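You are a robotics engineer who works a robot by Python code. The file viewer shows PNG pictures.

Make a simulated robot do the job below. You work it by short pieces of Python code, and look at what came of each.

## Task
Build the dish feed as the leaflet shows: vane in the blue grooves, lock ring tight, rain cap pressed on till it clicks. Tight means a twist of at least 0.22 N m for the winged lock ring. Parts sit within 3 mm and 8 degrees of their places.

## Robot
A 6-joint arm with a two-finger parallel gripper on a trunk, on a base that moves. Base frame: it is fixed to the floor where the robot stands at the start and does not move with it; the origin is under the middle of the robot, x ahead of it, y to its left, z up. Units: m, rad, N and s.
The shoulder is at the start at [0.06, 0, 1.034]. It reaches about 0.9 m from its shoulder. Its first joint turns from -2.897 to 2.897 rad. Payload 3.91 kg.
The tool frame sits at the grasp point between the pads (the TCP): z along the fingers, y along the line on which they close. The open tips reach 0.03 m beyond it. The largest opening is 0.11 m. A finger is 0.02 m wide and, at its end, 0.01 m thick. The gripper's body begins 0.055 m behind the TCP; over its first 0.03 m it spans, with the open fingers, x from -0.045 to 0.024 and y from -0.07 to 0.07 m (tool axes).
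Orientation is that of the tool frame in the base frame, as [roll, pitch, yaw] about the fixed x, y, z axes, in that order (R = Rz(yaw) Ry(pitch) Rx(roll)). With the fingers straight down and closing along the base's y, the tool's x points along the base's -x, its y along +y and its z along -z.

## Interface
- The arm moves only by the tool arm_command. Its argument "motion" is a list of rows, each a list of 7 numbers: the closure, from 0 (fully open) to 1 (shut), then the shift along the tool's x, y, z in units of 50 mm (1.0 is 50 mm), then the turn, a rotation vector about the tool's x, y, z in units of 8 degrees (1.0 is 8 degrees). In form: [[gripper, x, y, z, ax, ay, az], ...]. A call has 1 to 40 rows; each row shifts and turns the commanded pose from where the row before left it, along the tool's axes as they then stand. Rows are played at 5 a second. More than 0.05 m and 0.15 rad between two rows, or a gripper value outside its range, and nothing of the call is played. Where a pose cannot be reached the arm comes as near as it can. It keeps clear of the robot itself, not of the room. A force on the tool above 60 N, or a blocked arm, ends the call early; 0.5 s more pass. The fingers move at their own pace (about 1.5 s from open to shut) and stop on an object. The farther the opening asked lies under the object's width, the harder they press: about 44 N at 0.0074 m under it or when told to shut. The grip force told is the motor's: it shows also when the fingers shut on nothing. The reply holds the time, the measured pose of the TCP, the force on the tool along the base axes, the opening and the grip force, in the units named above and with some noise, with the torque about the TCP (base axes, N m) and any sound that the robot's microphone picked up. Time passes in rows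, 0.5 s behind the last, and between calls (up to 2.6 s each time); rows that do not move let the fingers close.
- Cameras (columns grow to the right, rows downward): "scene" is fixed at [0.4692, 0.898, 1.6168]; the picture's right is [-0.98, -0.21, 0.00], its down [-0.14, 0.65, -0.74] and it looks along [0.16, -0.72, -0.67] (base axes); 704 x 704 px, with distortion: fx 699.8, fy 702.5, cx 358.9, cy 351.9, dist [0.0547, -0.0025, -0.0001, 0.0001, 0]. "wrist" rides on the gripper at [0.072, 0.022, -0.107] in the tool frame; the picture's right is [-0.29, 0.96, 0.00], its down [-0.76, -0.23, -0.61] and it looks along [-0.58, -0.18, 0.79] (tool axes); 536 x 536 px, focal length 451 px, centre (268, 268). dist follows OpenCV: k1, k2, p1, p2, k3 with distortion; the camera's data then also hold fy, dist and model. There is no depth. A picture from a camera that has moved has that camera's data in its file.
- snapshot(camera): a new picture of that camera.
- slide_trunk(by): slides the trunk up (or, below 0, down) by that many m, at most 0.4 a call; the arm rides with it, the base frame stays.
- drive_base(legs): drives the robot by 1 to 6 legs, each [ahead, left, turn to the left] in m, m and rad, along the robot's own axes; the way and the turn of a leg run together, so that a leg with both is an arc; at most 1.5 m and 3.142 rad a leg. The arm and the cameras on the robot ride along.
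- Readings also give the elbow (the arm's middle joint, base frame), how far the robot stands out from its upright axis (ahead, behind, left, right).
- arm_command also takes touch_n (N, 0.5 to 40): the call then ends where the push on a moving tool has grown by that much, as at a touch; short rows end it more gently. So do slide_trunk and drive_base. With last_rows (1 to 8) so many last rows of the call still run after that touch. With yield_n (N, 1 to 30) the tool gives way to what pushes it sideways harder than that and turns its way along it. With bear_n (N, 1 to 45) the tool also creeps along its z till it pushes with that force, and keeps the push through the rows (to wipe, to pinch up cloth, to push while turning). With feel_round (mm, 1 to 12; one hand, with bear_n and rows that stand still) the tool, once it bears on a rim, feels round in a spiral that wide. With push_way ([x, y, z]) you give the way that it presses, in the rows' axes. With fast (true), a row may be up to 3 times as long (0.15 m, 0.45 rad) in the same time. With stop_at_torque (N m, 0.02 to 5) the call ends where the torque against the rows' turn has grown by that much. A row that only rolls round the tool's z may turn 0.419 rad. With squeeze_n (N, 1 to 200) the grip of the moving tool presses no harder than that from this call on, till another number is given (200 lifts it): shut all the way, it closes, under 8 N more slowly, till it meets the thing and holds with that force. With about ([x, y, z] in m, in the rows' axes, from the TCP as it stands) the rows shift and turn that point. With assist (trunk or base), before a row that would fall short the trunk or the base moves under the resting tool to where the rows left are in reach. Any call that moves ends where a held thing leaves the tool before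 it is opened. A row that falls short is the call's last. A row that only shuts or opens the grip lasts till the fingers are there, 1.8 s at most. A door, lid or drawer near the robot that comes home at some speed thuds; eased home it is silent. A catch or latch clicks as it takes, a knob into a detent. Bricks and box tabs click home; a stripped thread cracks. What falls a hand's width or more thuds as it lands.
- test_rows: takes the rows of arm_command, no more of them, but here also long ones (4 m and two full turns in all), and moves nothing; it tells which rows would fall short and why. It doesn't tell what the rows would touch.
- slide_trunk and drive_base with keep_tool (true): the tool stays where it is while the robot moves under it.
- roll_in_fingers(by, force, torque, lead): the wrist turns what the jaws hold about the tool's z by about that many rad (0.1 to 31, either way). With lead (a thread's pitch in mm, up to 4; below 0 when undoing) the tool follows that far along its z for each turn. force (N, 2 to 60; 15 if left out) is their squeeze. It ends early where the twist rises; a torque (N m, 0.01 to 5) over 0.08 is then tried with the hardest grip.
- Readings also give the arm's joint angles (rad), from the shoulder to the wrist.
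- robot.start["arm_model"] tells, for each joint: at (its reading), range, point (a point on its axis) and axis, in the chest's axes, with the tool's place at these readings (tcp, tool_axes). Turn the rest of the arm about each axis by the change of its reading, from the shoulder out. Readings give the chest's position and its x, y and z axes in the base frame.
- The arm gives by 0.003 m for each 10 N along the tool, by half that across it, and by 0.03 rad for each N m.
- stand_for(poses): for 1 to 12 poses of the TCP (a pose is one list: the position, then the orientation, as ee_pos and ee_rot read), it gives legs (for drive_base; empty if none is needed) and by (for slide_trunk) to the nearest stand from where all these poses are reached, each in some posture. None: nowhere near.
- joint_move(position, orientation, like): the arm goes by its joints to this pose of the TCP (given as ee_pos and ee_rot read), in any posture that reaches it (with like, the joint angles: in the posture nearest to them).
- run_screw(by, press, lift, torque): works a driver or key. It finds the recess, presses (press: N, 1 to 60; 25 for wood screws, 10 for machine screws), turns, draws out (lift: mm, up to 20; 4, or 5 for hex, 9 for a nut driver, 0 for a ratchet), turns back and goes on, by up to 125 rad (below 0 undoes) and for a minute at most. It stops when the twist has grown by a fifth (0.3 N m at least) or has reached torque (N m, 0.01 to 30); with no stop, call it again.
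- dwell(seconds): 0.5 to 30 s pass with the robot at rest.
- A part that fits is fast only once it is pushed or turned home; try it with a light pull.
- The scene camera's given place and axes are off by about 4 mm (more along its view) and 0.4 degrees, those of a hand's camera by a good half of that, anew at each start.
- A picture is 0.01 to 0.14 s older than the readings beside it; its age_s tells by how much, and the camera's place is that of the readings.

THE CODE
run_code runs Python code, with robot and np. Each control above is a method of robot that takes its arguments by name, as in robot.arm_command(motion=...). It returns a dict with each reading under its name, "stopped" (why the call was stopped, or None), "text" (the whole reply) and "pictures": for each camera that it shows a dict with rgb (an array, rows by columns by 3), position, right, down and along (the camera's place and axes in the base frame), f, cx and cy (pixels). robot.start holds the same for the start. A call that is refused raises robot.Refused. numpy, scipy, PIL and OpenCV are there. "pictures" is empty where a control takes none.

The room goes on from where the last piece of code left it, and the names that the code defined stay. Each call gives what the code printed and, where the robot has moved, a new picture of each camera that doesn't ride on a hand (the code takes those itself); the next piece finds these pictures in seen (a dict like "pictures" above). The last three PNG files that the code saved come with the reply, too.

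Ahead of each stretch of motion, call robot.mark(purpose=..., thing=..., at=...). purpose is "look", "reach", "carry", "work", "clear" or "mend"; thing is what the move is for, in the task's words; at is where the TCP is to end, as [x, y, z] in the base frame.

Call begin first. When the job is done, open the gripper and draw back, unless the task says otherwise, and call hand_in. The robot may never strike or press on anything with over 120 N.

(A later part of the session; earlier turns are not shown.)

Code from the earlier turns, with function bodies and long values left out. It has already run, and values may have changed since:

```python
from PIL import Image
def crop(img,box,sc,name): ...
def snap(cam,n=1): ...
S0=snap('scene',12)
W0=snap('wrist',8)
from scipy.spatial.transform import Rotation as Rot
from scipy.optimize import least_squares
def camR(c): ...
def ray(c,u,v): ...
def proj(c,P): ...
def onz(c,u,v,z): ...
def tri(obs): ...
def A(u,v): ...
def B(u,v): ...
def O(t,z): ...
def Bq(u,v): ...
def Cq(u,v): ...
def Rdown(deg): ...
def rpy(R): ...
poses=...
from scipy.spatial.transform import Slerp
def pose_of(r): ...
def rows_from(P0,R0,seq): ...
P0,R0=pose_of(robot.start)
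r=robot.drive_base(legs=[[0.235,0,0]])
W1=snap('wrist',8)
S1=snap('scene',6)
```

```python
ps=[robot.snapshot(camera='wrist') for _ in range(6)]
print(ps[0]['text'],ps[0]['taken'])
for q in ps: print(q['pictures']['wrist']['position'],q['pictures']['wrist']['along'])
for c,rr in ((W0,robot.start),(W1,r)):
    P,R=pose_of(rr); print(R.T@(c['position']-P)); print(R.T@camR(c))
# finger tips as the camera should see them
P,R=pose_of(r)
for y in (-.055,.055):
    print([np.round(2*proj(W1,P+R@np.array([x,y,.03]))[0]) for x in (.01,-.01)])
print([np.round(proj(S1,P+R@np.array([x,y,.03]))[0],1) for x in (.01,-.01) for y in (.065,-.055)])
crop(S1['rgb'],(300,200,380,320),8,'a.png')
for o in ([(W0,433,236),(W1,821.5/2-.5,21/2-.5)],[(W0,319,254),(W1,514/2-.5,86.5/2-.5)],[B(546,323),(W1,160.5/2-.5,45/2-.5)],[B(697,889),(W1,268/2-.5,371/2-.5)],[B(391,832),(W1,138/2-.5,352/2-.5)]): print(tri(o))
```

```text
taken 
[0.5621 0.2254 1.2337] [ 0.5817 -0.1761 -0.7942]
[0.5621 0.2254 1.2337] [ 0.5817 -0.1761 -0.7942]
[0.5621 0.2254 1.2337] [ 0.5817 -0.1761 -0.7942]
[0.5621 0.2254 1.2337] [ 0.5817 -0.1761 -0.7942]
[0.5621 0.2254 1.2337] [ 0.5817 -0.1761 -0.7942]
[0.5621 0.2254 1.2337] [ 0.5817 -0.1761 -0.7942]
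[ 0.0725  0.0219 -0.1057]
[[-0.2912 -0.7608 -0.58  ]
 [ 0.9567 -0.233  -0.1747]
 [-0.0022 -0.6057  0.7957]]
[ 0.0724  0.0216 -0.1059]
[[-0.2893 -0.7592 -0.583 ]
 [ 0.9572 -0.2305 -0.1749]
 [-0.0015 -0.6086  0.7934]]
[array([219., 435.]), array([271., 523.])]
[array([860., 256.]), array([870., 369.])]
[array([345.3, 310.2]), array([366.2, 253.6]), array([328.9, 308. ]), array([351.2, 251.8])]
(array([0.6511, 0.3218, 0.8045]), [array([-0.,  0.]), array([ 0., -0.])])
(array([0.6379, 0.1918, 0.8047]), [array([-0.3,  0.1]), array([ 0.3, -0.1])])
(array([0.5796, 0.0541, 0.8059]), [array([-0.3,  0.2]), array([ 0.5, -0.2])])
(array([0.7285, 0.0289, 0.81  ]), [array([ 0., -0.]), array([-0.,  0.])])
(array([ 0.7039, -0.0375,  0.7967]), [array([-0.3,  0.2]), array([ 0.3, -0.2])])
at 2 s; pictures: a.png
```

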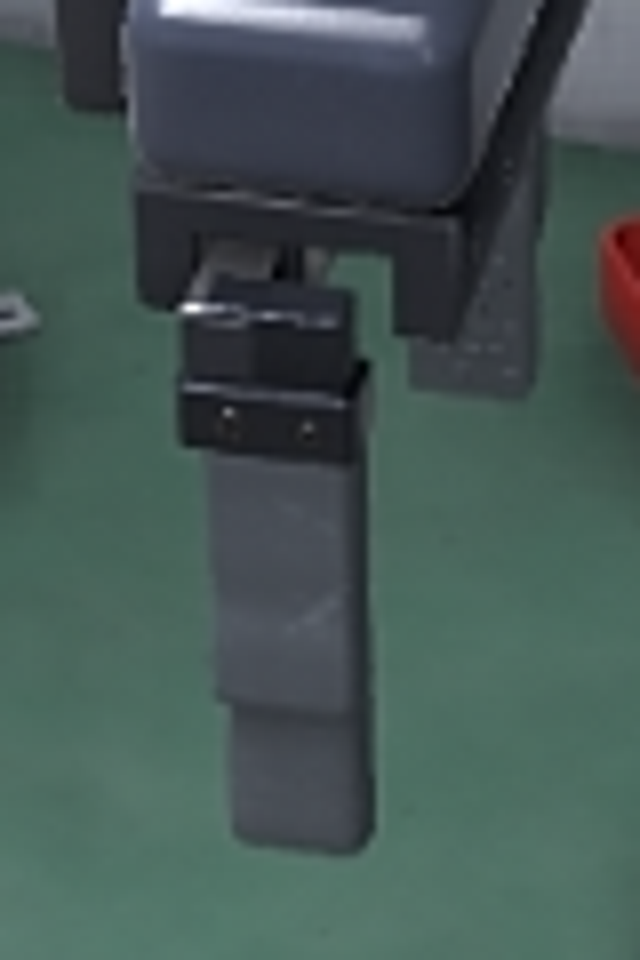

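```python
from scipy.interpolate import CubicSpline, PchipInterpolator
LOG=[]   # (reading, wrist picture)
LOG+= [(robot.start,W0),(r,W1)]
CUR={'P':pose_of(r)[0],'R':pose_of(r)[1],'g':0.0}
def gval(op): return float(np.clip(1-op/0.11,0,1))
def plan(wps,step=0.04,ang=0.12,ease=True,nmin=2):
    """wps: list of (P,R,g); smooth path from CUR"""
    Ps=[CUR['P']]+[np.array(w[0],float) for w in wps]; Rs=[CUR['R']]+[w[1] for w in wps]; gs=[CUR['g']]+[w[2] for w in wps]
    L=[max(np.linalg.norm(Ps[i+1]-Ps[i])/step,Rot.from_matrix(Rs[i].T@Rs[i+1]).magnitude()/ang,1e-3) for i in range(len(wps))]
    T=np.r_[0,np.cumsum(L)]
    sp=PchipInterpolator(T,np.array(Ps)) if len(wps)>1 else (lambda t: Ps[0]+(Ps[1]-Ps[0])*t/T[-1])
    sl=Slerp(T,Rot.from_matrix(np.array(Rs)))
    n=max(nmin,int(np.ceil(T[-1]+(1.4 if ease else 0))))
    v=np.ones(n)
    if ease and n>=4: v[0]=v[-1]=.45; v[1]=v[-2]=.85
    ts=np.minimum(np.cumsum(v)/v.sum()*T[-1],T[-1])
    return [(np.array(sp(t)),sl(t).as_matrix(),float(np.interp(t,T,gs))) for t in ts]
def brief(r):
    print('t',r['clock'],'pos',r['ee_pos'],'rot',r['ee_rot'],'F',r['force'],'T',r['ft_torque'],'op',r['opening'],r['grasp_force'],'q',r['joint angles'],'stopped',r['stopped'])
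    std=('clock','ee_pos','ee_rot','force:','ft_torque','opening','grasp_force','joint angles','elbow','trunk travel','robot x','stands out','chest')
    for l in r['text'].split('\n'):
        if not l.startswith(std): print('   >',l)
def play(seq,**kw):
    rows=rows_from(CUR['P'],CUR['R'],seq)
    r=robot.arm_command(motion=rows,**kw)
    CUR.update(P=seq[-1][0],R=seq[-1][1],g=seq[-1][2]); CUR['r']=r
    brief(r)
    P,R=pose_of(r); print('   miss mm',np.round((P-CUR['P'])*1e3,1),'deg',np.round(np.degrees(Rot.from_matrix(R@CUR['R'].T).as_rotvec()),2))
    return r
def look(n=8):
    w=snap('wrist',n); LOG.append((CUR['r'],w)); return w
robot.mark(purpose="reach",thing="vane",at=[0.56,0.02,1.08])
r=play(plan([([0.56,0.015,1.085],Rdown(85),gval(0.10))]))
print(r['pictures'].keys())
W2=look(); S2=snap('scene',6)
crop(W2['rgb'],(0,0,536,536),2,'a.png')
```

```text
t 5.6 pos [0.5604, 0.0142, 1.0856] rot [3.138, -0.003, 1.48] F [0.7, -0.6, 0.1] T [-0.01, -0.01, -0.02] op 0.101 0.0 q [-0.049, -0.073, 0.0, 1.871, 0.003, 1.34, 1.71] stopped None
   > joints allow a turn about the tool's z of: [1.222, -4.712]
   miss mm [ 0.4 -0.8  0.6] deg [ 0.15 -0.22 -0.2 ]
dict_keys([])
at 6 s; pictures: scene, a.png
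```

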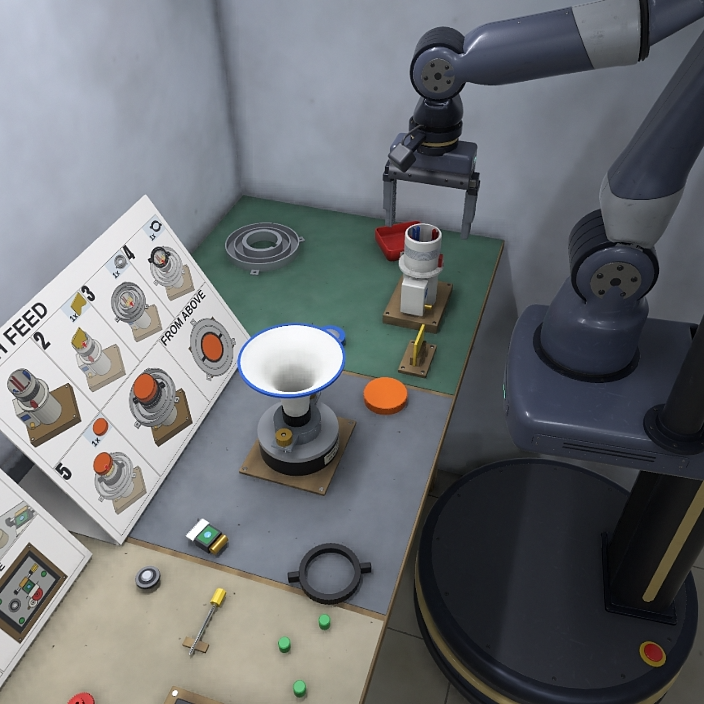

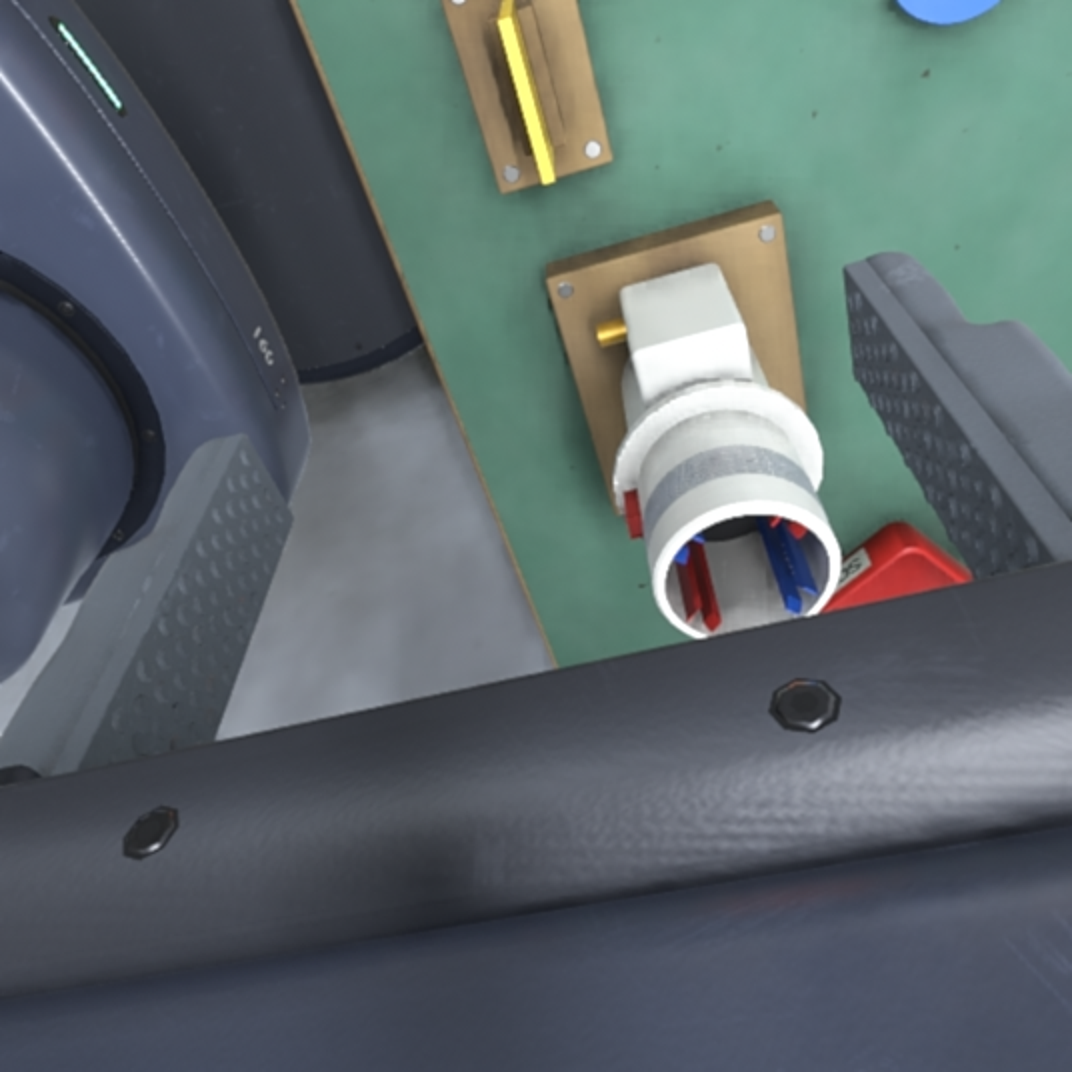

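```python
crop(W2['rgb'],(295,180,435,330),8,'a.png')
crop(W2['rgb'],(210,0,400,160),6,'b.png')
crop(W1['rgb'],(0,0,220,130),5,'c.png')
```

```text
at 6 s; pictures: a.png, b.png, c.png
```

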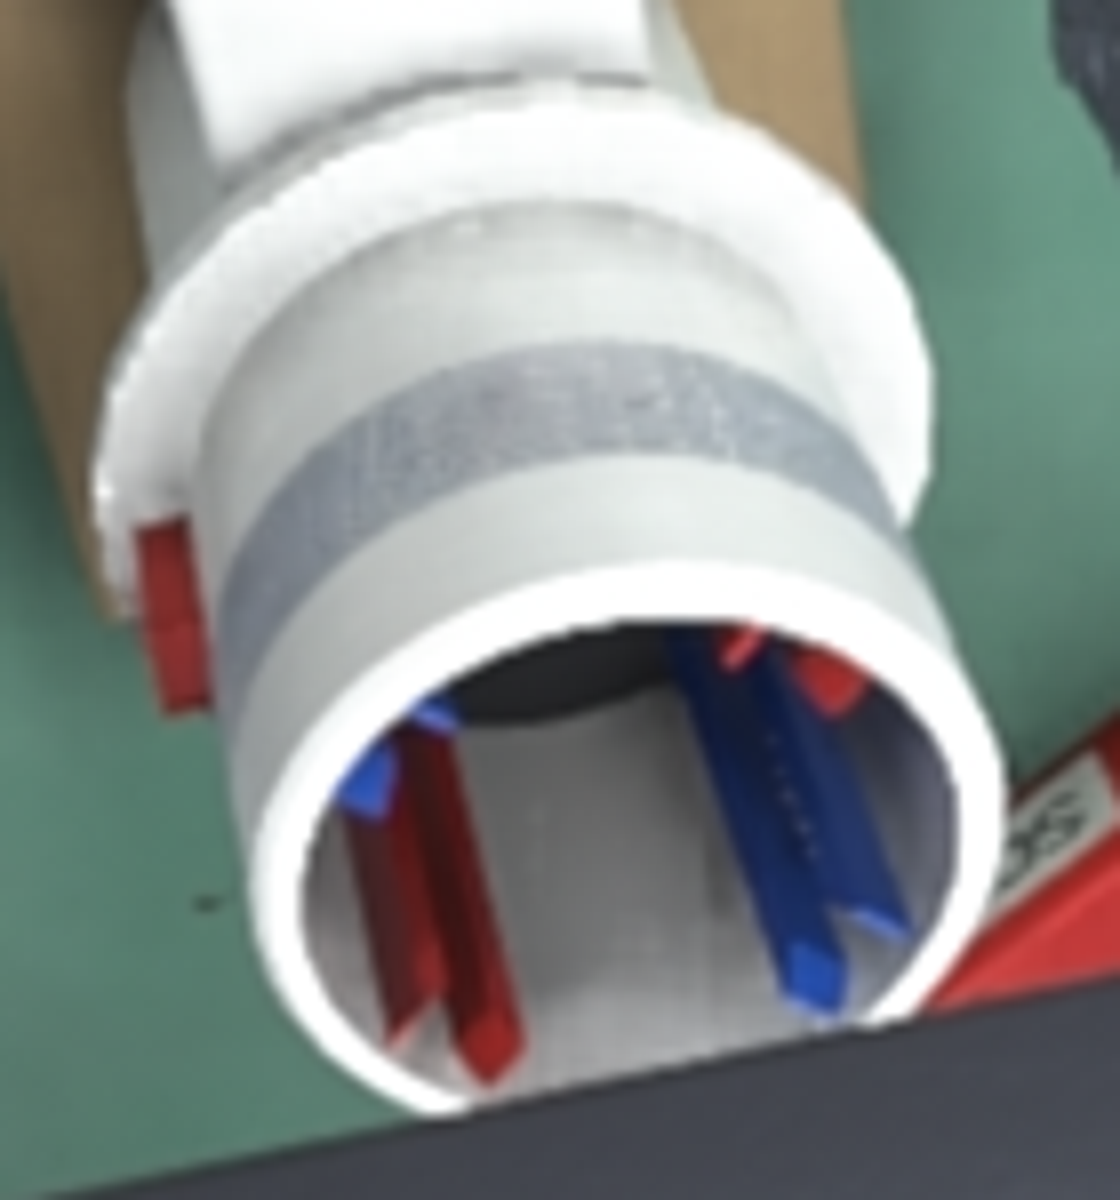

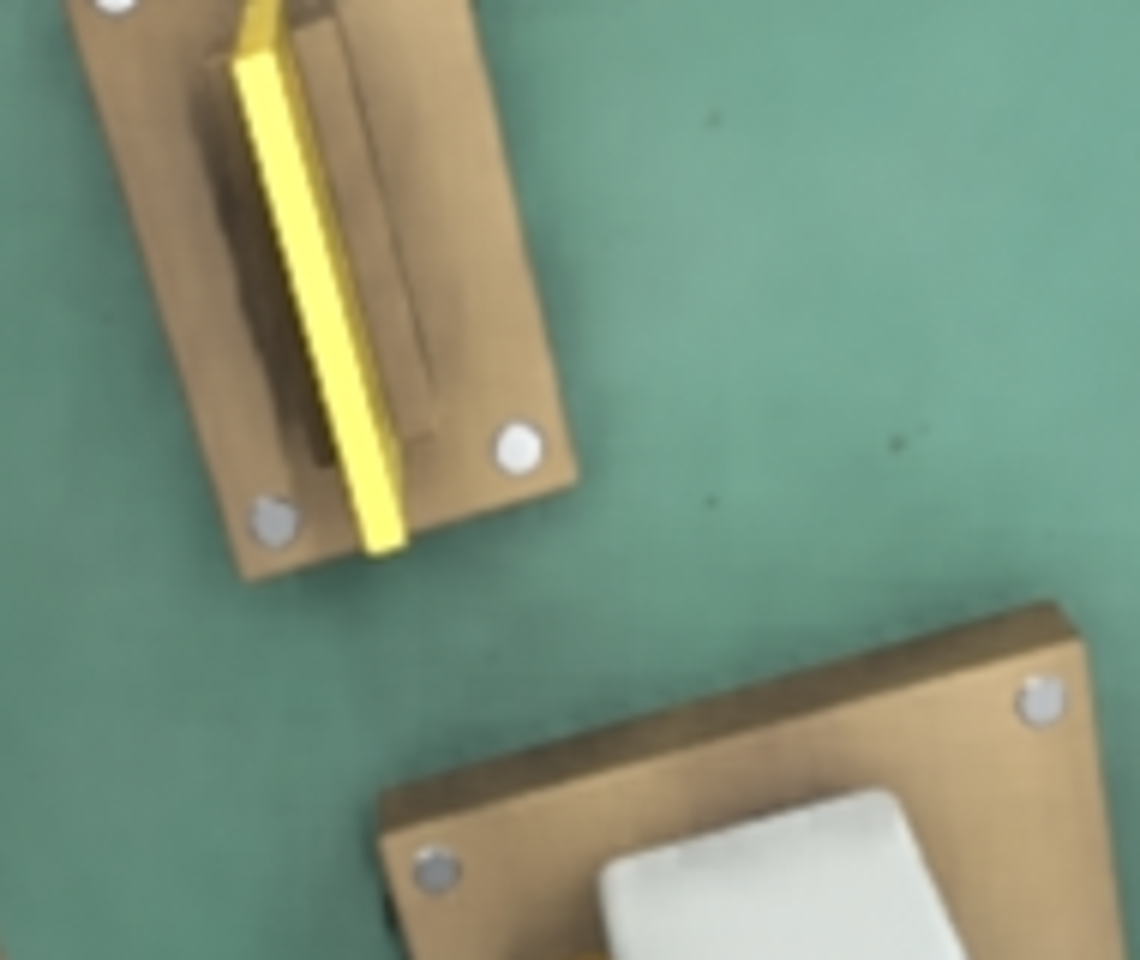

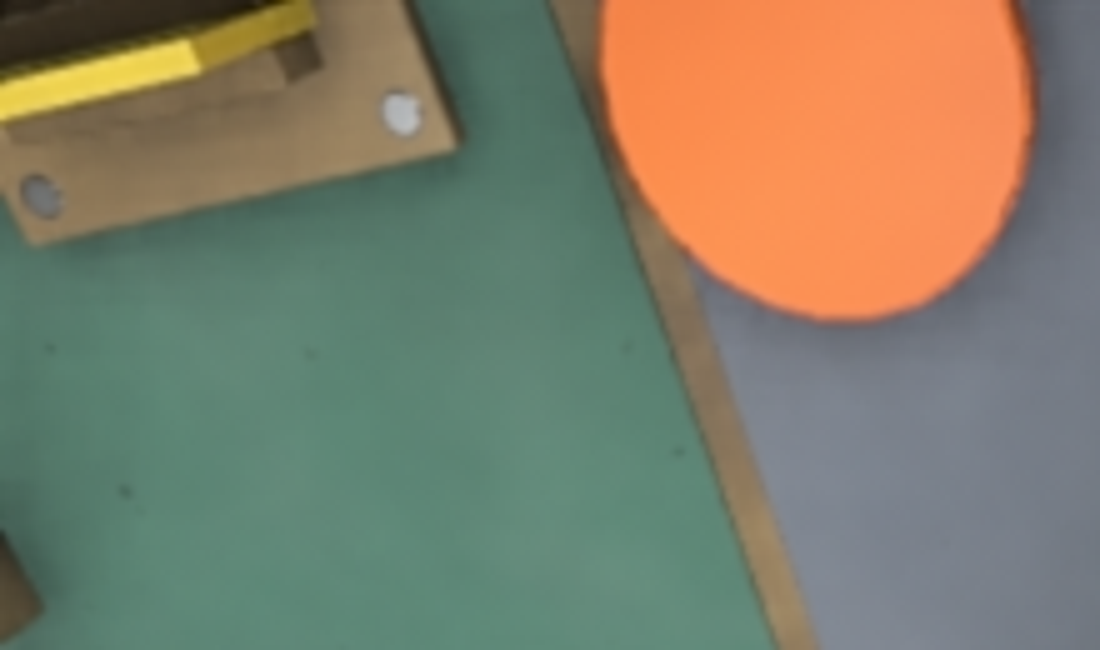

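```python
def Z(x0,y0,s): return lambda u,v:(x0+u/s-.5,y0+v/s-.5)
sA=Z(350,205,6); w0=Z(100,190,6); w1=Z(0,0,5); w1f=Z(0,0,2); w2=Z(210,0,6); w2f=Z(0,0,2); sH=Z(225,310,6)
VIEWS={'S':S0,'W0':W0,'W1':W1,'W2':W2}
OBS={
'sn+':{'S':sA(436,1003),'W0':w0(489,175)},
'sf+':{'S':sA(316,975),'W0':w0(546,323),'W1':w1(402,113)},
'sn-':{'S':sA(492,852),'W0':w0(149,229),'W2':w2(274,521)},
'sf-':{'W1':w1(41,196),'W2':w2(519,447)},
'v+':{'S':sA(393,835),'W0':w0(440,415),'W1':w1(196,54),'W2':w2(254,57)},
'v-':{'S':sA(441,717),'W2':w2(388,551)},
'cf+':{'S':sA(289,991),'W0':w0(590,345),'W1':w1(458,149)},
'cf-':{'W1':w1(31,247),'W2':w2(578,482)},
'cn-':{'W0':w0(104,203),'W2':w2(246,584),'S':sA(520,841)},
'bn+':{'S':sA(505,706),'W2':w2(436,870)},
'bf+':{'S':sA(223,650),'W2':w2(1041,700)},
'bcf+':{'S':sA(197,660),'W2':w2(1084,638)},
'h1':{'S':sH(578,1075),'W0':(433,236),'W1':w1f(821.5,21)},
'h2':{'S':sH(755,678),'W0':(319,254),'W1':w1f(514,86.5)},
'd1':{'W0':w0(391,832),'W1':w1f(138,352),'W2':w2f(925.5,73.5)},
'd2':{'W0':w0(314,692),'W1':w1f(94,273.5),'W2':w2f(814,114.5)},
'd3':{'W0':w0(239,559),'W1':w1(126,491),'W2':w2(897,443)},
'd4':{'W1':w1(50,348),'W2':w2(711,501)},
'd5':{'W0':w0(424,465),'W1':w1(311,354),'W2':w2(713,119)},
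'notch':{'W0':w0(697,889),'W1':w1f(268,371)},
}
def corr(c,x):
    q=dict(c); R=camR(c); q['position']=c['position']+R@x[:3]; R2=R@Rot.from_rotvec(x[3:6]).as_matrix()
    q['right'],q['down'],q['along']=R2.T; return q
CAL={'w':np.zeros(6),'s':np.zeros(6)}
EXTRA=[]
def bundle(verbose=True,pv=(0.0003,0.0007)):
    names=list(OBS); wv=[k for k in VIEWS if k[0]=='W']
    P0=[tri([(VIEWS[v],*uv) for v,uv in OBS[n].items()])[0] for n in names]
    def cams(x):
        C={k:corr(VIEWS[k],x[6:12]) for k in VIEWS if k[0]=='S'}
        for i,k in enumerate(wv): C[k]=corr(corr(VIEWS[k],x[:6]),x[12+6*i:18+6*i])
        return C
    n0=12+6*len(wv)
    def f(x):
        C=cams(x); res=[x[:3]/.002,x[3:6]/.004,x[6:9]/.005,x[9:12]/.007]
        for i in range(len(wv)): res+= [x[12+6*i:15+6*i]/pv[0],x[15+6*i:18+6*i]/pv[1]]
        X=x[n0:].reshape(-1,3)
        for v in C:
            idx=[i for i,n in enumerate(names) if v in OBS[n]]
            if idx: res.append(((proj(C[v],X[idx])-np.array([OBS[names[i]][v] for i in idx]))/.3).ravel())
        for e in EXTRA: res.append(e(x,C))
        return np.concatenate(res)
    s=least_squares(f,np.r_[np.zeros(n0),np.ravel(P0)],x_scale=1e-3,loss='soft_l1',f_scale=2)
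    x=s.x; C=cams(x); X=dict(zip(names,x[n0:].reshape(-1,3)))
    sd=np.sqrt(np.diag(np.linalg.inv(s.jac.T@s.jac)))
    CAL['w'],CAL['s']=x[:6],x[6:12]
    print('wrist',x[:6],'+-',sd[:6]);print('scene',x[6:12],'+-',sd[6:12],'cost',s.cost)
    if verbose:
        for i,n in enumerate(names): print(n,X[n],np.round(sd[n0+3*i:n0+3*i+3]*1e3,1),{v:np.round(proj(C[v],X[n])[0]-OBS[n][v],1).tolist() for v in OBS[n]})
    return C,X
C,X=bundle()
for rr,c in LOG:
    P,R=pose_of(rr); print(R.T@(c['position']-P),Rot.from_matrix(R.T@camR(c)).as_rotvec())
```

```text
wrist [-0.0007 -0.0001 -0.0006 -0.003  -0.0018 -0.0004] +- [0.0008 0.0014 0.0016 0.0019 0.0019 0.0021]
scene [-0.0008  0.0023  0.0012 -0.0026  0.0014  0.0035] +- [0.0035 0.004  0.0034 0.0036 0.003  0.0035] cost 12.978385854109643
sn+ [0.5463 0.0556 0.8072] [0.7 0.7 2.5] {'S': [-0.1, -0.2], 'W0': [0.0, -0.2]}
sf+ [0.58   0.0525 0.8076] [0.5 0.6 2.4] {'S': [0.2, 0.1], 'W0': [-0.1, 0.2], 'W1': [0.1, -0.0]}
sn- [ 0.539  -0.01    0.8069] [0.5 0.6 2.4] {'S': [0.3, -0.1], 'W0': [0.1, -0.1], 'W2': [0.1, -0.0]}
sf- [ 0.5733 -0.0132  0.8086] [0.6 0.8 2.7] {'W1': [0.1, 0.1], 'W2': [-0.1, 0.1]}
v+ [0.5623 0.0478 0.8581] [0.5 0.5 2.3] {'S': [-0.2, 0.4], 'W0': [-0.1, 0.0], 'W1': [-0.2, 0.2], 'W2': [-0.1, -0.1]}
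v- [ 0.5566 -0.006   0.8574] [0.5 0.6 2.5] {'S': [0.1, -0.0], 'W2': [0.0, -0.0]}
cf+ [0.5875 0.0583 0.8064] [0.5 0.6 2.5] {'S': [-0.4, -0.3], 'W0': [-0.1, -0.1], 'W1': [0.1, -0.1]}
cf- [ 0.5795 -0.0209  0.8071] [0.6 0.8 2.8] {'W1': [-0.2, -0.2], 'W2': [0.3, -0.2]}
cn- [ 0.5319 -0.0164  0.8062] [0.5 0.6 2.4] {'W0': [-0.4, 0.2], 'W2': [0.0, -0.2], 'S': [0.1, 0.2]}
bn+ [ 0.5432 -0.0599  0.8199] [0.6 0.9 2.7] {'S': [0.1, -0.0], 'W2': [0.0, -0.0]}
bf+ [ 0.6293 -0.0689  0.8192] [0.7 1.  2.9] {'S': [0.1, 0.0], 'W2': [0.0, -0.0]}
bcf+ [ 0.6366 -0.0628  0.819 ] [0.8 1.  2.9] {'S': [-0.2, -0.0], 'W2': [-0.1, 0.0]}
h1 [0.6514 0.32   0.8057] [0.8 0.8 2.4] {'S': [0.1, 0.0], 'W0': [0.1, -0.0], 'W1': [-0.0, 0.1]}
h2 [0.6382 0.1901 0.8061] [0.6 0.6 2.4] {'S': [-0.0, -0.0], 'W0': [-0.2, 0.0], 'W1': [0.1, -0.0]}
d1 [ 0.704  -0.0387  0.7993] [0.9 0.9 2.8] {'W0': [0.1, 0.2], 'W1': [0.3, 0.1], 'W2': [-0.2, 0.2]}
d2 [ 0.6604 -0.0371  0.7985] [0.8 0.8 2.6] {'W0': [-0.1, 0.0], 'W1': [0.1, 0.2], 'W2': [-0.1, 0.0]}
d3 [ 0.6214 -0.0348  0.7992] [0.7 0.7 2.6] {'W0': [0.2, -0.0], 'W1': [-0.0, -0.0], 'W2': [0.0, 0.1]}
d4 [ 0.5953 -0.0321  0.8001] [0.6 0.9 2.9] {'W1': [-0.0, -0.0], 'W2': [0.0, -0.0]}
d5 [0.6099 0.0125 0.7994] [0.6 0.6 2.5] {'W0': [0.3, 0.1], 'W1': [-0.0, -0.2], 'W2': [0.1, 0.1]}
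notch [0.7283 0.0275 0.8123] [1.1 1.  2.8] {'W0': [0.2, -0.1], 'W1': [-0.2, 0.1]}
[ 0.0725  0.0219 -0.1057] [-0.4498 -0.6029  1.7922]
[ 0.0724  0.0216 -0.1059] [-0.4521 -0.6061  1.7893]
[ 0.0721  0.0221 -0.1064] [-0.4498 -0.605   1.7901]
at 6 s; pictures: none, as the robot has not moved
```

```python
from scipy.ndimage import map_coordinates, gaussian_filter1d
from PIL import ImageDraw
def circ(cx,cy,z,r,a): return np.c_[cx+r*np.cos(a),cy+r*np.sin(a),np.full(len(a),z)]
def edges(c,P3,P3o,w=3,sign=0,thr=6,chan=None):
    uv=proj(c,P3); t=np.gradient(uv,axis=0); n=np.c_[t[:,1],-t[:,0]]; n/=np.linalg.norm(n,axis=1)[:,None]
    n*=np.sign(((proj(c,P3o)-uv)*n).sum(1))[:,None]
    g=c['rgb'].astype(float); g=g.mean(2) if chan is None else g@np.array(chan)
    s=np.arange(-w,w+.01,.1); out=[]
    for p,d in zip(uv,n):
        if not(2<p[0]<g.shape[1]-3 and 2<p[1]<g.shape[0]-3): continue
        pr=map_coordinates(g,[p[1]+s*d[1],p[0]+s*d[0]],order=1,mode='nearest'); gr=gaussian_filter1d(pr,5,order=1,mode='nearest')*10
        m=np.abs(gr) if sign==0 else sign*gr; i=np.argmax(m)
        if m[i]>thr and 2<i<len(s)-3: out.append(p+s[i]*d)
    return np.array(out).reshape(-1,2)
def back(c,uv,z): return np.array([onz(c,u,v,z) for u,v in uv])
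def fitc(P):
    s=least_squares(lambda x:(np.linalg.norm(P[:,:2]-x[:2],axis=1)-x[2])*1e3,[*P[:,:2].mean(0),.03],loss='cauchy',f_scale=.3)
    return s.x,np.median(np.abs(s.fun))
def overlay(c,box,sc,curves,name,pts=()):
    im=Image.fromarray(c['rgb']).crop(box); im=im.resize((int(im.width*sc),int(im.height*sc)),Image.BICUBIC); d=ImageDraw.Draw(im)
    for cv in curves:
        uv=(proj(c,cv)+.5-box[:2])*sc; d.line([tuple(p) for p in uv],fill=(255,0,255),width=1)
    for p in pts:
        q=(np.array(p)+.5-box[:2])*sc; d.ellipse([q[0]-2,q[1]-2,q[0]+2,q[1]+2],fill=(0,255,255))
    im.save(name)
AA=np.radians(np.arange(0,361,4))
t8=Z(295,180,8)
ow=np.array([t8(*q) for q in [(250,890),(300,755),(400,660),(520,590),(680,560),(830,585),(950,670),(1005,800),(985,920),(290,1010),(380,1095)]])
os_=np.array([sA(*q) for q in [(329,172),(551,172),(440,107),(440,234),(365,125),(520,125),(360,215),(520,215)]])
for z in (.95,.955,.96): print(z,fitc(back(C['W2'],ow,z)),fitc(back(C['S'],os_,z)))
z=.955; (cx,cy,ro),_=fitc(back(C['W2'],ow,z))
eo=edges(C['W2'],circ(cx,cy,z,ro,AA),circ(cx,cy,z,ro+.002,AA),2,-1); ei=edges(C['W2'],circ(cx,cy,z,ro-.004,AA),circ(cx,cy,z,ro,AA),2.5,1)
print(fitc(back(C['W2'],eo,z)),fitc(back(C['W2'],ei,z)))
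for nm,q in {'blue far tips':[(835,1018),(905,938),(785,988),(865,910)],'blue near':[(425,697),(462,722),(340,790),(382,818)],'red':[(487,1085),(395,1045),(765,630),(866,680)]}.items():
    for uv in q:
        p=onz(C['W2'],*t8(*uv),z-.004)-[cx,cy,0]; print(nm,round(np.degrees(np.arctan2(p[1],p[0])),1),round(np.hypot(p[0],p[1])*1e3,1))
cv=[circ(cx,cy,z,ro,AA),circ(cx,cy,z,ro-.004,AA),circ(cx,cy,z-.016,ro,AA),circ(cx,cy,z-.034,ro,AA),circ(cx,cy,z-.058,ro,AA),circ(cx,cy,z-.058,.04,AA)]
overlay(C['W2'],(295,180,435,330),8,cv,'a.png'); overlay(C['S'],(390,210,460,300),12,cv,'b.png')
```

```text
0.95 (array([ 0.5802, -0.1315,  0.0329]), np.float64(0.19308846388049056)) (array([ 0.582 , -0.1367,  0.032 ]), np.float64(0.47301052959386813))
0.955 (array([ 0.5803, -0.127 ,  0.0322]), np.float64(0.1879634202611863)) (array([ 0.5812, -0.1289,  0.0318]), np.float64(0.4696433406693109))
0.96 (array([ 0.5805, -0.1226,  0.0315]), np.float64(0.18291107518549066)) (array([ 0.5803, -0.1211,  0.0315]), np.float64(0.4662773370031521))
(array([ 0.5802, -0.1267,  0.032 ]), np.float64(0.10983596978559468)) (array([ 0.58  , -0.1281,  0.028 ]), np.float64(0.049126269677676054))
blue far tips -65.0 30.5
blue far tips -44.7 29.1
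blue far tips -66.9 24.3
blue far tips -41.3 24.1
blue near 117.7 24.3
blue near 117.2 20.0
blue near 145.0 25.4
blue near 150.9 21.0
red -127.7 30.1
red -147.5 29.4
red 46.4 24.3
red 21.5 25.2
at 6 s; pictures: a.png, b.png
```

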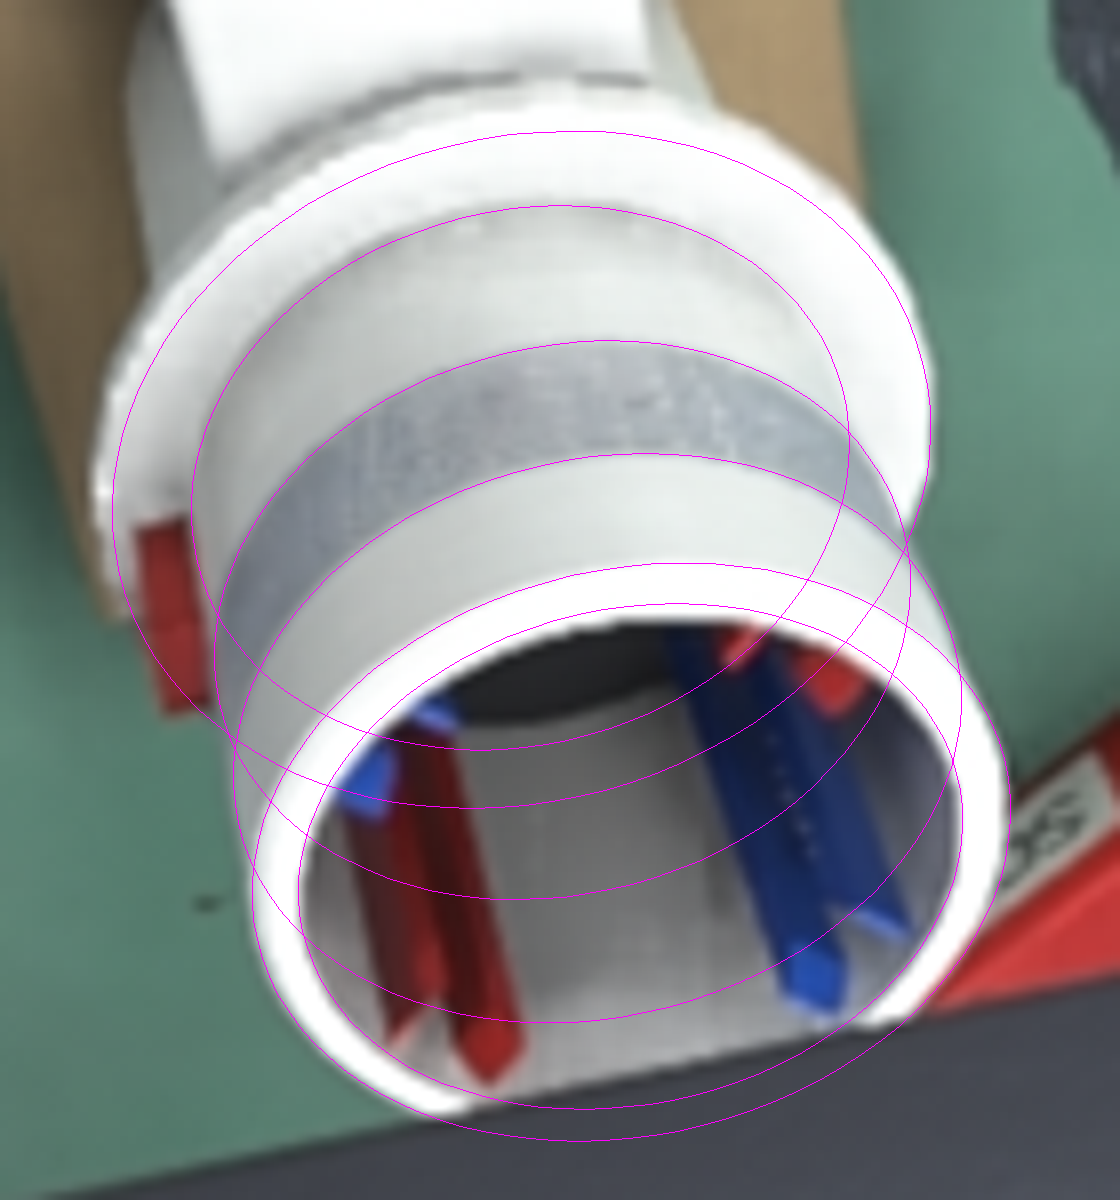

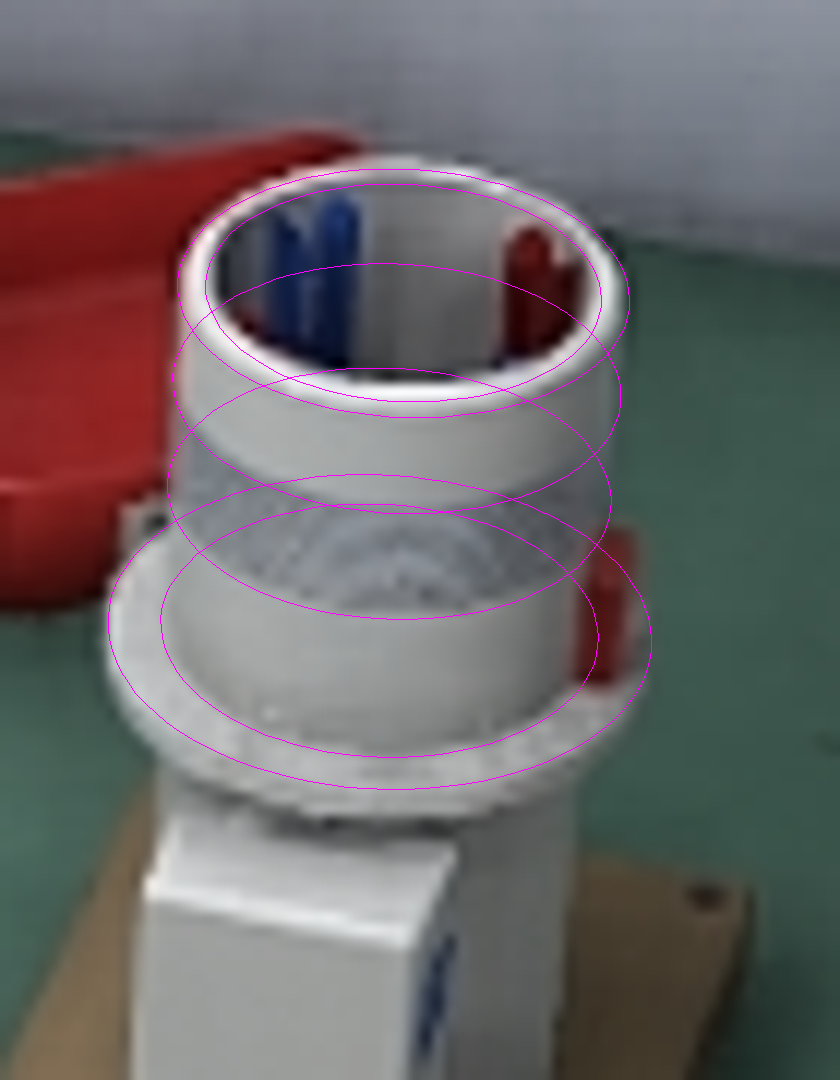

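```python
robot.mark(purpose="reach",thing="vane",at=[0.5594,0.0209,0.873])
r=play(plan([([0.5592,0.0214,0.905],Rdown(84.2),gval(0.028))],step=0.03))
W3=look(); S3=snap('scene',6)
crop(W3['rgb'],(130,60,410,350),4,'a.png')
crop(S3['rgb'],(380,280,470,390),9,'b.png')
```

```text
t 7.6 pos [0.559, 0.0212, 0.9064] rot [3.138, -0.001, 1.474] F [-0.2, 0.0, -0.2] T [-0.03, -0.02, 0.0] op 0.0285 0.2 q [-0.072, 0.291, 0.0, 2.173, 0.002, 0.674, 1.742] stopped None
   > joints allow a turn about the tool's z of: [1.222, -4.712]
   miss mm [-0.2 -0.2  1.4] deg [ 0.04 -0.21  0.25]
at 8 s; pictures: scene, a.png, b.png
```

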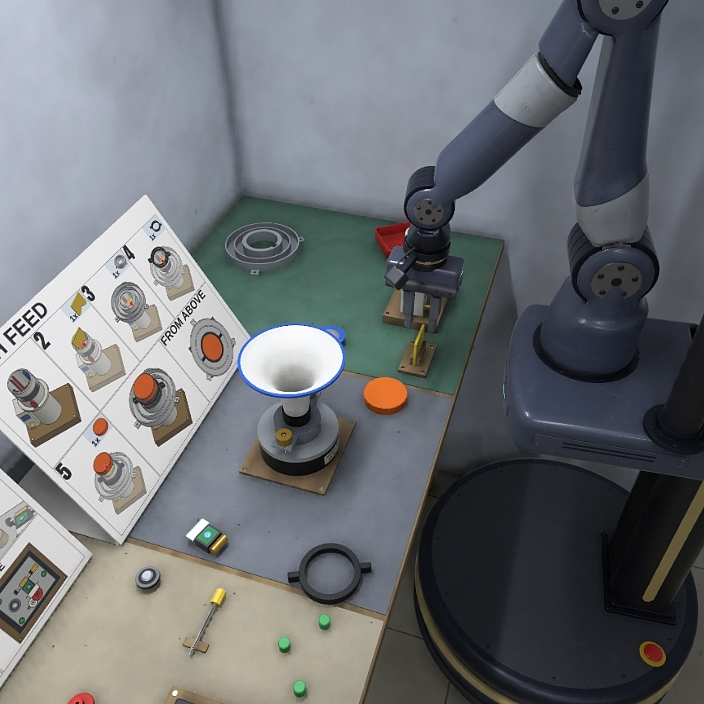

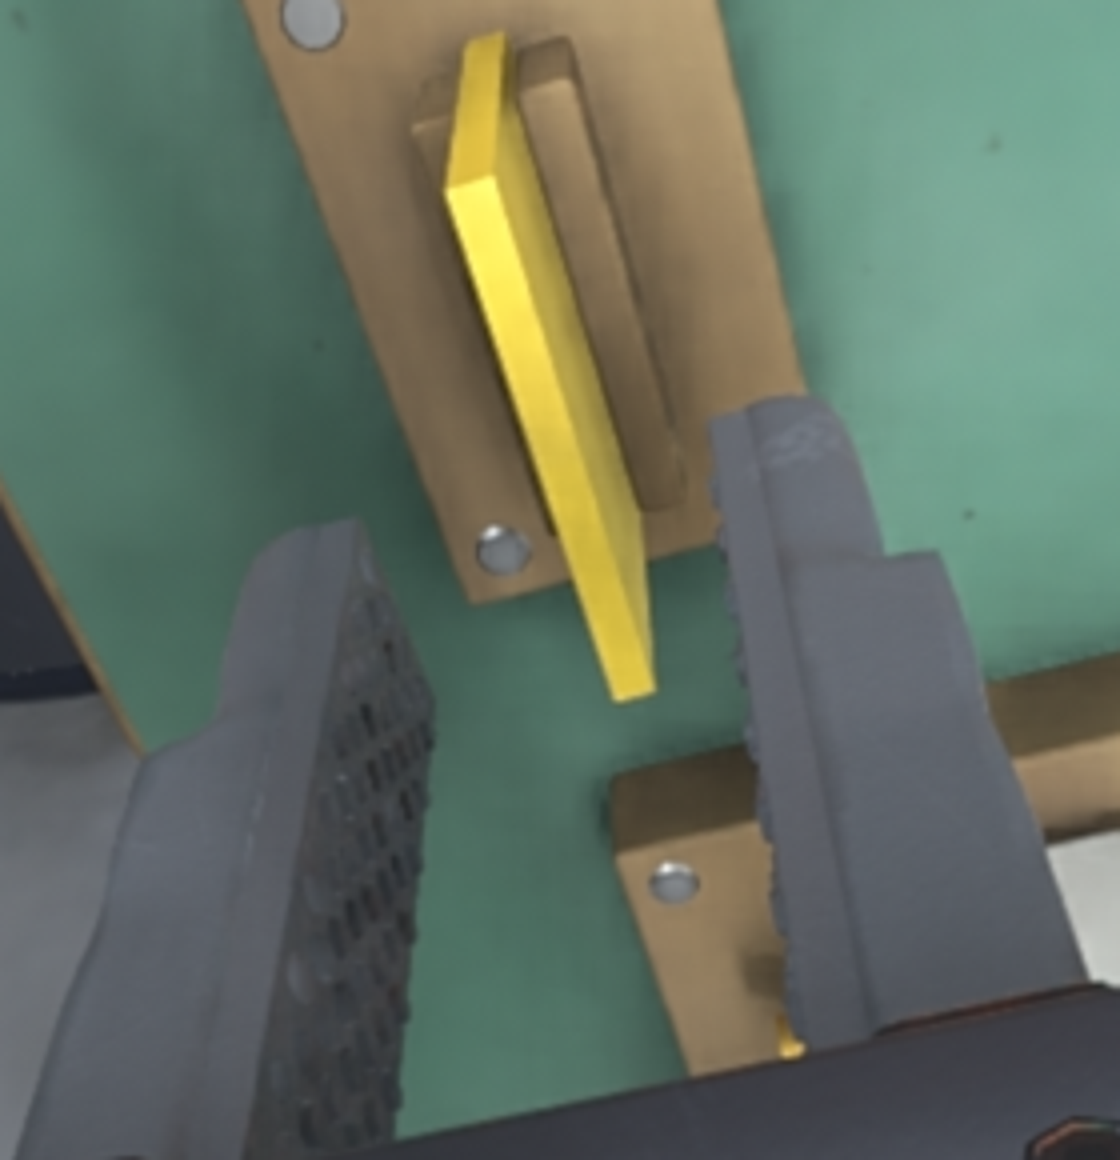

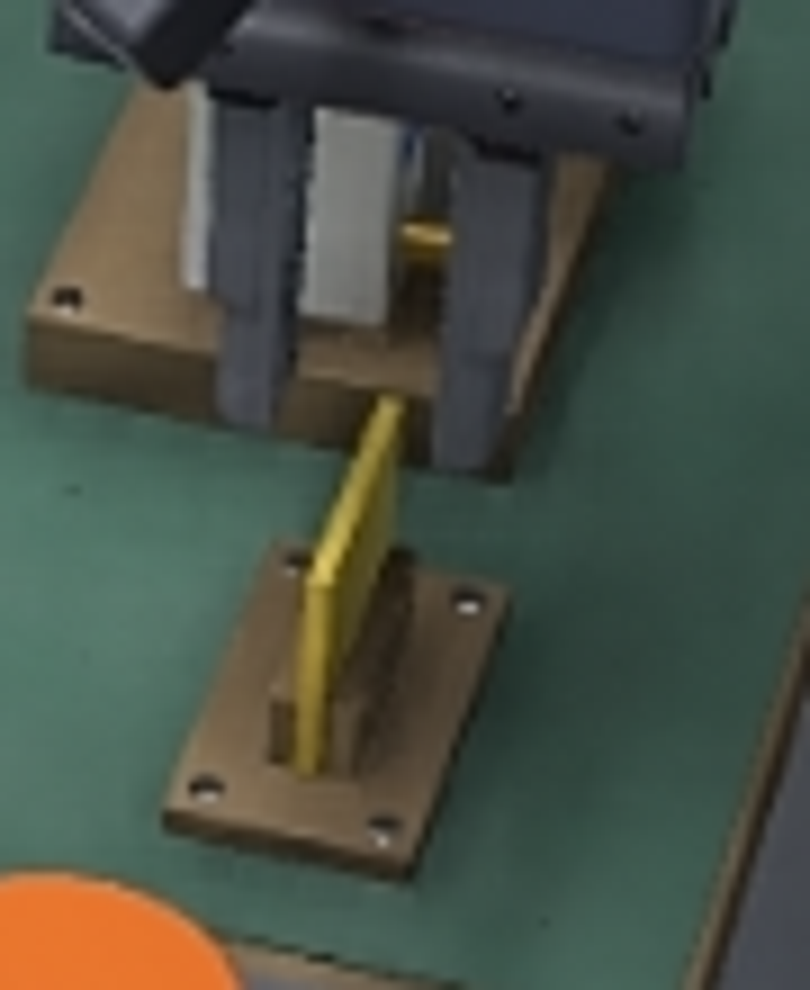

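```python
w3=Z(130,60,4); VIEWS['W3']=W3
for k,q in {'sn+':(313,19),'sn-':(503,550),'v+':(471,183),'v-':(635,696),'cn-':(471,605),'bn+':(674,883),'d5':(993,144),'d4':(969,514)}.items(): OBS[k]['W3']=w3(*q)
def mount():
    ts=[];rs=[]
    for rr,c in LOG:
        P,R=pose_of(rr); ts.append(R.T@(c['position']-P)); rs.append(R.T@camR(c))
    return np.mean(ts,0),Rot.from_matrix(np.array(rs)).mean().as_matrix(),np.std(ts,0)
MT,MR,sd=mount(); print(MT,sd,'\n',MR)
def tool(c):
    R=camR(c)@MR.T; return c['position']-R@MT,R
def camtool(x): return corr(dict(position=MT,right=MR[:,0],down=MR[:,1],along=MR[:,2],f=W0['f'],cx=268.,cy=268.),x)
C,X=bundle()
ct=camtool(CAL['w'])
for nm,uv in {'L front .0285':w3(355,519),'R front .0285':w3(709,420),'L back':w3(436,700),'L front .11':w1f(219,441),'R front .11':w1f(874,259),'L back .11':w1f(271,523),'R back .11':w1f(883,370)}.items(): print(nm,onz(ct,*uv,0.03))
P,R=tool(W3); print(P,np.degrees(Rot.from_matrix(R@CUR['R'].T).as_rotvec()))
print(R.T@(X['v+']-P),R.T@(X['v-']-P))
```

```text
[ 0.0721  0.022  -0.1058] [0.0004 0.0004 0.0004] 
 [[-0.2904 -0.7598 -0.5817]
 [ 0.9569 -0.2311 -0.1758]
 [-0.0009 -0.6077  0.7942]]
wrist [-0.0008  0.0001 -0.0005 -0.0026 -0.002  -0.0007] +- [0.0006 0.0013 0.0016 0.0015 0.0017 0.0019]
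scene [-0.0012  0.002   0.0016 -0.0025  0.002   0.0025] +- [0.0035 0.0039 0.0033 0.0034 0.003  0.0034] cost 15.297532688663111
sn+ [0.5456 0.056  0.8089] [0.4 0.4 2.2] {'S': [0.1, -0.3], 'W0': [0.0, -0.2], 'W3': [0.1, -0.0]}
sf+ [0.5797 0.0526 0.8084] [0.5 0.6 2.3] {'S': [0.1, 0.2], 'W0': [-0.1, 0.2], 'W1': [0.1, -0.0]}
sn- [ 0.5388 -0.0098  0.8081] [0.5 0.5 2.2] {'S': [0.2, -0.2], 'W0': [-0.0, 0.0], 'W2': [0.1, 0.1], 'W3': [-0.0, -0.1]}
sf- [ 0.5731 -0.013   0.8094] [0.5 0.7 2.5] {'W1': [0.0, 0.1], 'W2': [-0.1, 0.0]}
v+ [0.5621 0.0479 0.8587] [0.4 0.4 2.1] {'S': [-0.3, 0.5], 'W0': [-0.1, 0.0], 'W1': [-0.3, 0.2], 'W2': [-0.0, -0.2], 'W3': [-0.1, 0.0]}
v- [ 0.5564 -0.0058  0.8582] [0.5 0.6 2.1] {'S': [0.0, 0.1], 'W2': [-0.0, -0.0], 'W3': [0.0, 0.0]}
cf+ [0.5873 0.0584 0.8072] [0.5 0.6 2.3] {'S': [-0.4, -0.3], 'W0': [-0.1, -0.1], 'W1': [0.1, -0.1]}
cf- [ 0.5792 -0.0206  0.8079] [0.5 0.8 2.6] {'W1': [-0.2, -0.2], 'W2': [0.3, -0.2]}
cn- [ 0.5316 -0.016   0.8075] [0.5 0.5 2.2] {'W0': [-0.4, 0.2], 'W2': [-0.2, -0.1], 'S': [0.1, 0.2], 'W3': [0.1, -0.1]}
bn+ [ 0.543  -0.0594  0.8211] [0.5 0.7 2.2] {'S': [0.0, -0.0], 'W2': [-0.0, 0.0], 'W3': [0.0, -0.0]}
bf+ [ 0.6289 -0.0684  0.8203] [0.7 0.9 2.6] {'S': [0.1, 0.0], 'W2': [0.0, -0.0]}
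bcf+ [ 0.6363 -0.0624  0.8201] [0.7 0.9 2.6] {'S': [-0.2, -0.0], 'W2': [-0.1, 0.0]}
h1 [0.6511 0.3197 0.8062] [0.7 0.7 2.3] {'S': [0.0, -0.0], 'W0': [0.1, -0.0], 'W1': [-0.0, 0.0]}
h2 [0.6378 0.1899 0.8068] [0.6 0.6 2.3] {'S': [-0.0, -0.0], 'W0': [-0.2, 0.0], 'W1': [0.1, -0.0]}
d1 [ 0.7035 -0.0383  0.8001] [0.7 0.9 2.5] {'W0': [0.1, 0.2], 'W1': [0.3, 0.1], 'W2': [-0.2, 0.2]}
d2 [ 0.66   -0.0368  0.7993] [0.6 0.8 2.4] {'W0': [-0.0, -0.0], 'W1': [0.1, 0.1], 'W2': [-0.1, 0.0]}
d3 [ 0.6211 -0.0345  0.8   ] [0.6 0.7 2.3] {'W0': [0.2, -0.0], 'W1': [-0.1, -0.0], 'W2': [0.0, 0.1]}
d4 [ 0.5951 -0.0319  0.8008] [0.5 0.8 2.4] {'W1': [0.1, -0.0], 'W2': [0.1, -0.0], 'W3': [-0.1, 0.1]}
d5 [0.6096 0.0127 0.8002] [0.5 0.6 2.3] {'W0': [0.3, 0.0], 'W1': [0.0, -0.2], 'W2': [0.2, 0.0], 'W3': [-0.0, 0.1]}
notch [0.7278 0.0277 0.8131] [1.  1.  2.5] {'W0': [0.2, -0.1], 'W1': [-0.2, 0.1]}
L front .0285 [ 0.0091 -0.0156  0.03  ]
R front .0285 [0.0091 0.015  0.03  ]
L back [-0.01   -0.0151  0.03  ]
L front .11 [ 0.009  -0.0568  0.03  ]
R front .11 [0.0089 0.0561 0.03  ]
L back .11 [-0.01   -0.0564  0.03  ]
R back .11 [-0.0108  0.0562  0.03  ]
[0.5592 0.0203 0.9061] [-0.0314 -0.0668  0.2174]
[0.0277 0.0002 0.0473] [-0.0262 -0.0002  0.0479]
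at 8 s; pictures: none, as the robot has not moved
```

```python
robot.mark(purpose="reach",thing="vane",at=[0.5594,0.022,0.874])
Pg=CUR['P']+np.array([0.0003,0.0009,-0.0318])
seq=plan([(Pg,Rdown(83.8),gval(0.018))],step=0.012)
seq+=[(Pg,Rdown(83.8),1.0)]
r=play(seq,squeeze_n=30)
W4=look()
crop(W4['rgb'],(130,90,410,380),4,'a.png')
```

```text
t 10.4 pos [0.5592, 0.0232, 0.8757] rot [3.14, 0.004, 1.464] F [-1.5, -0.9, 1.3] T [-0.02, 0.02, 0.0] op 0.0033 27.3 q [-0.082, 0.398, 0.0, 2.192, -0.005, 0.552, 1.766] stopped None
   > joints allow a turn about the tool's z of: [1.222, -4.712]
   miss mm [-0.3  0.9  2.5] deg [-0.24 -0.07  0.08]
at 10 s; pictures: scene, a.png
```

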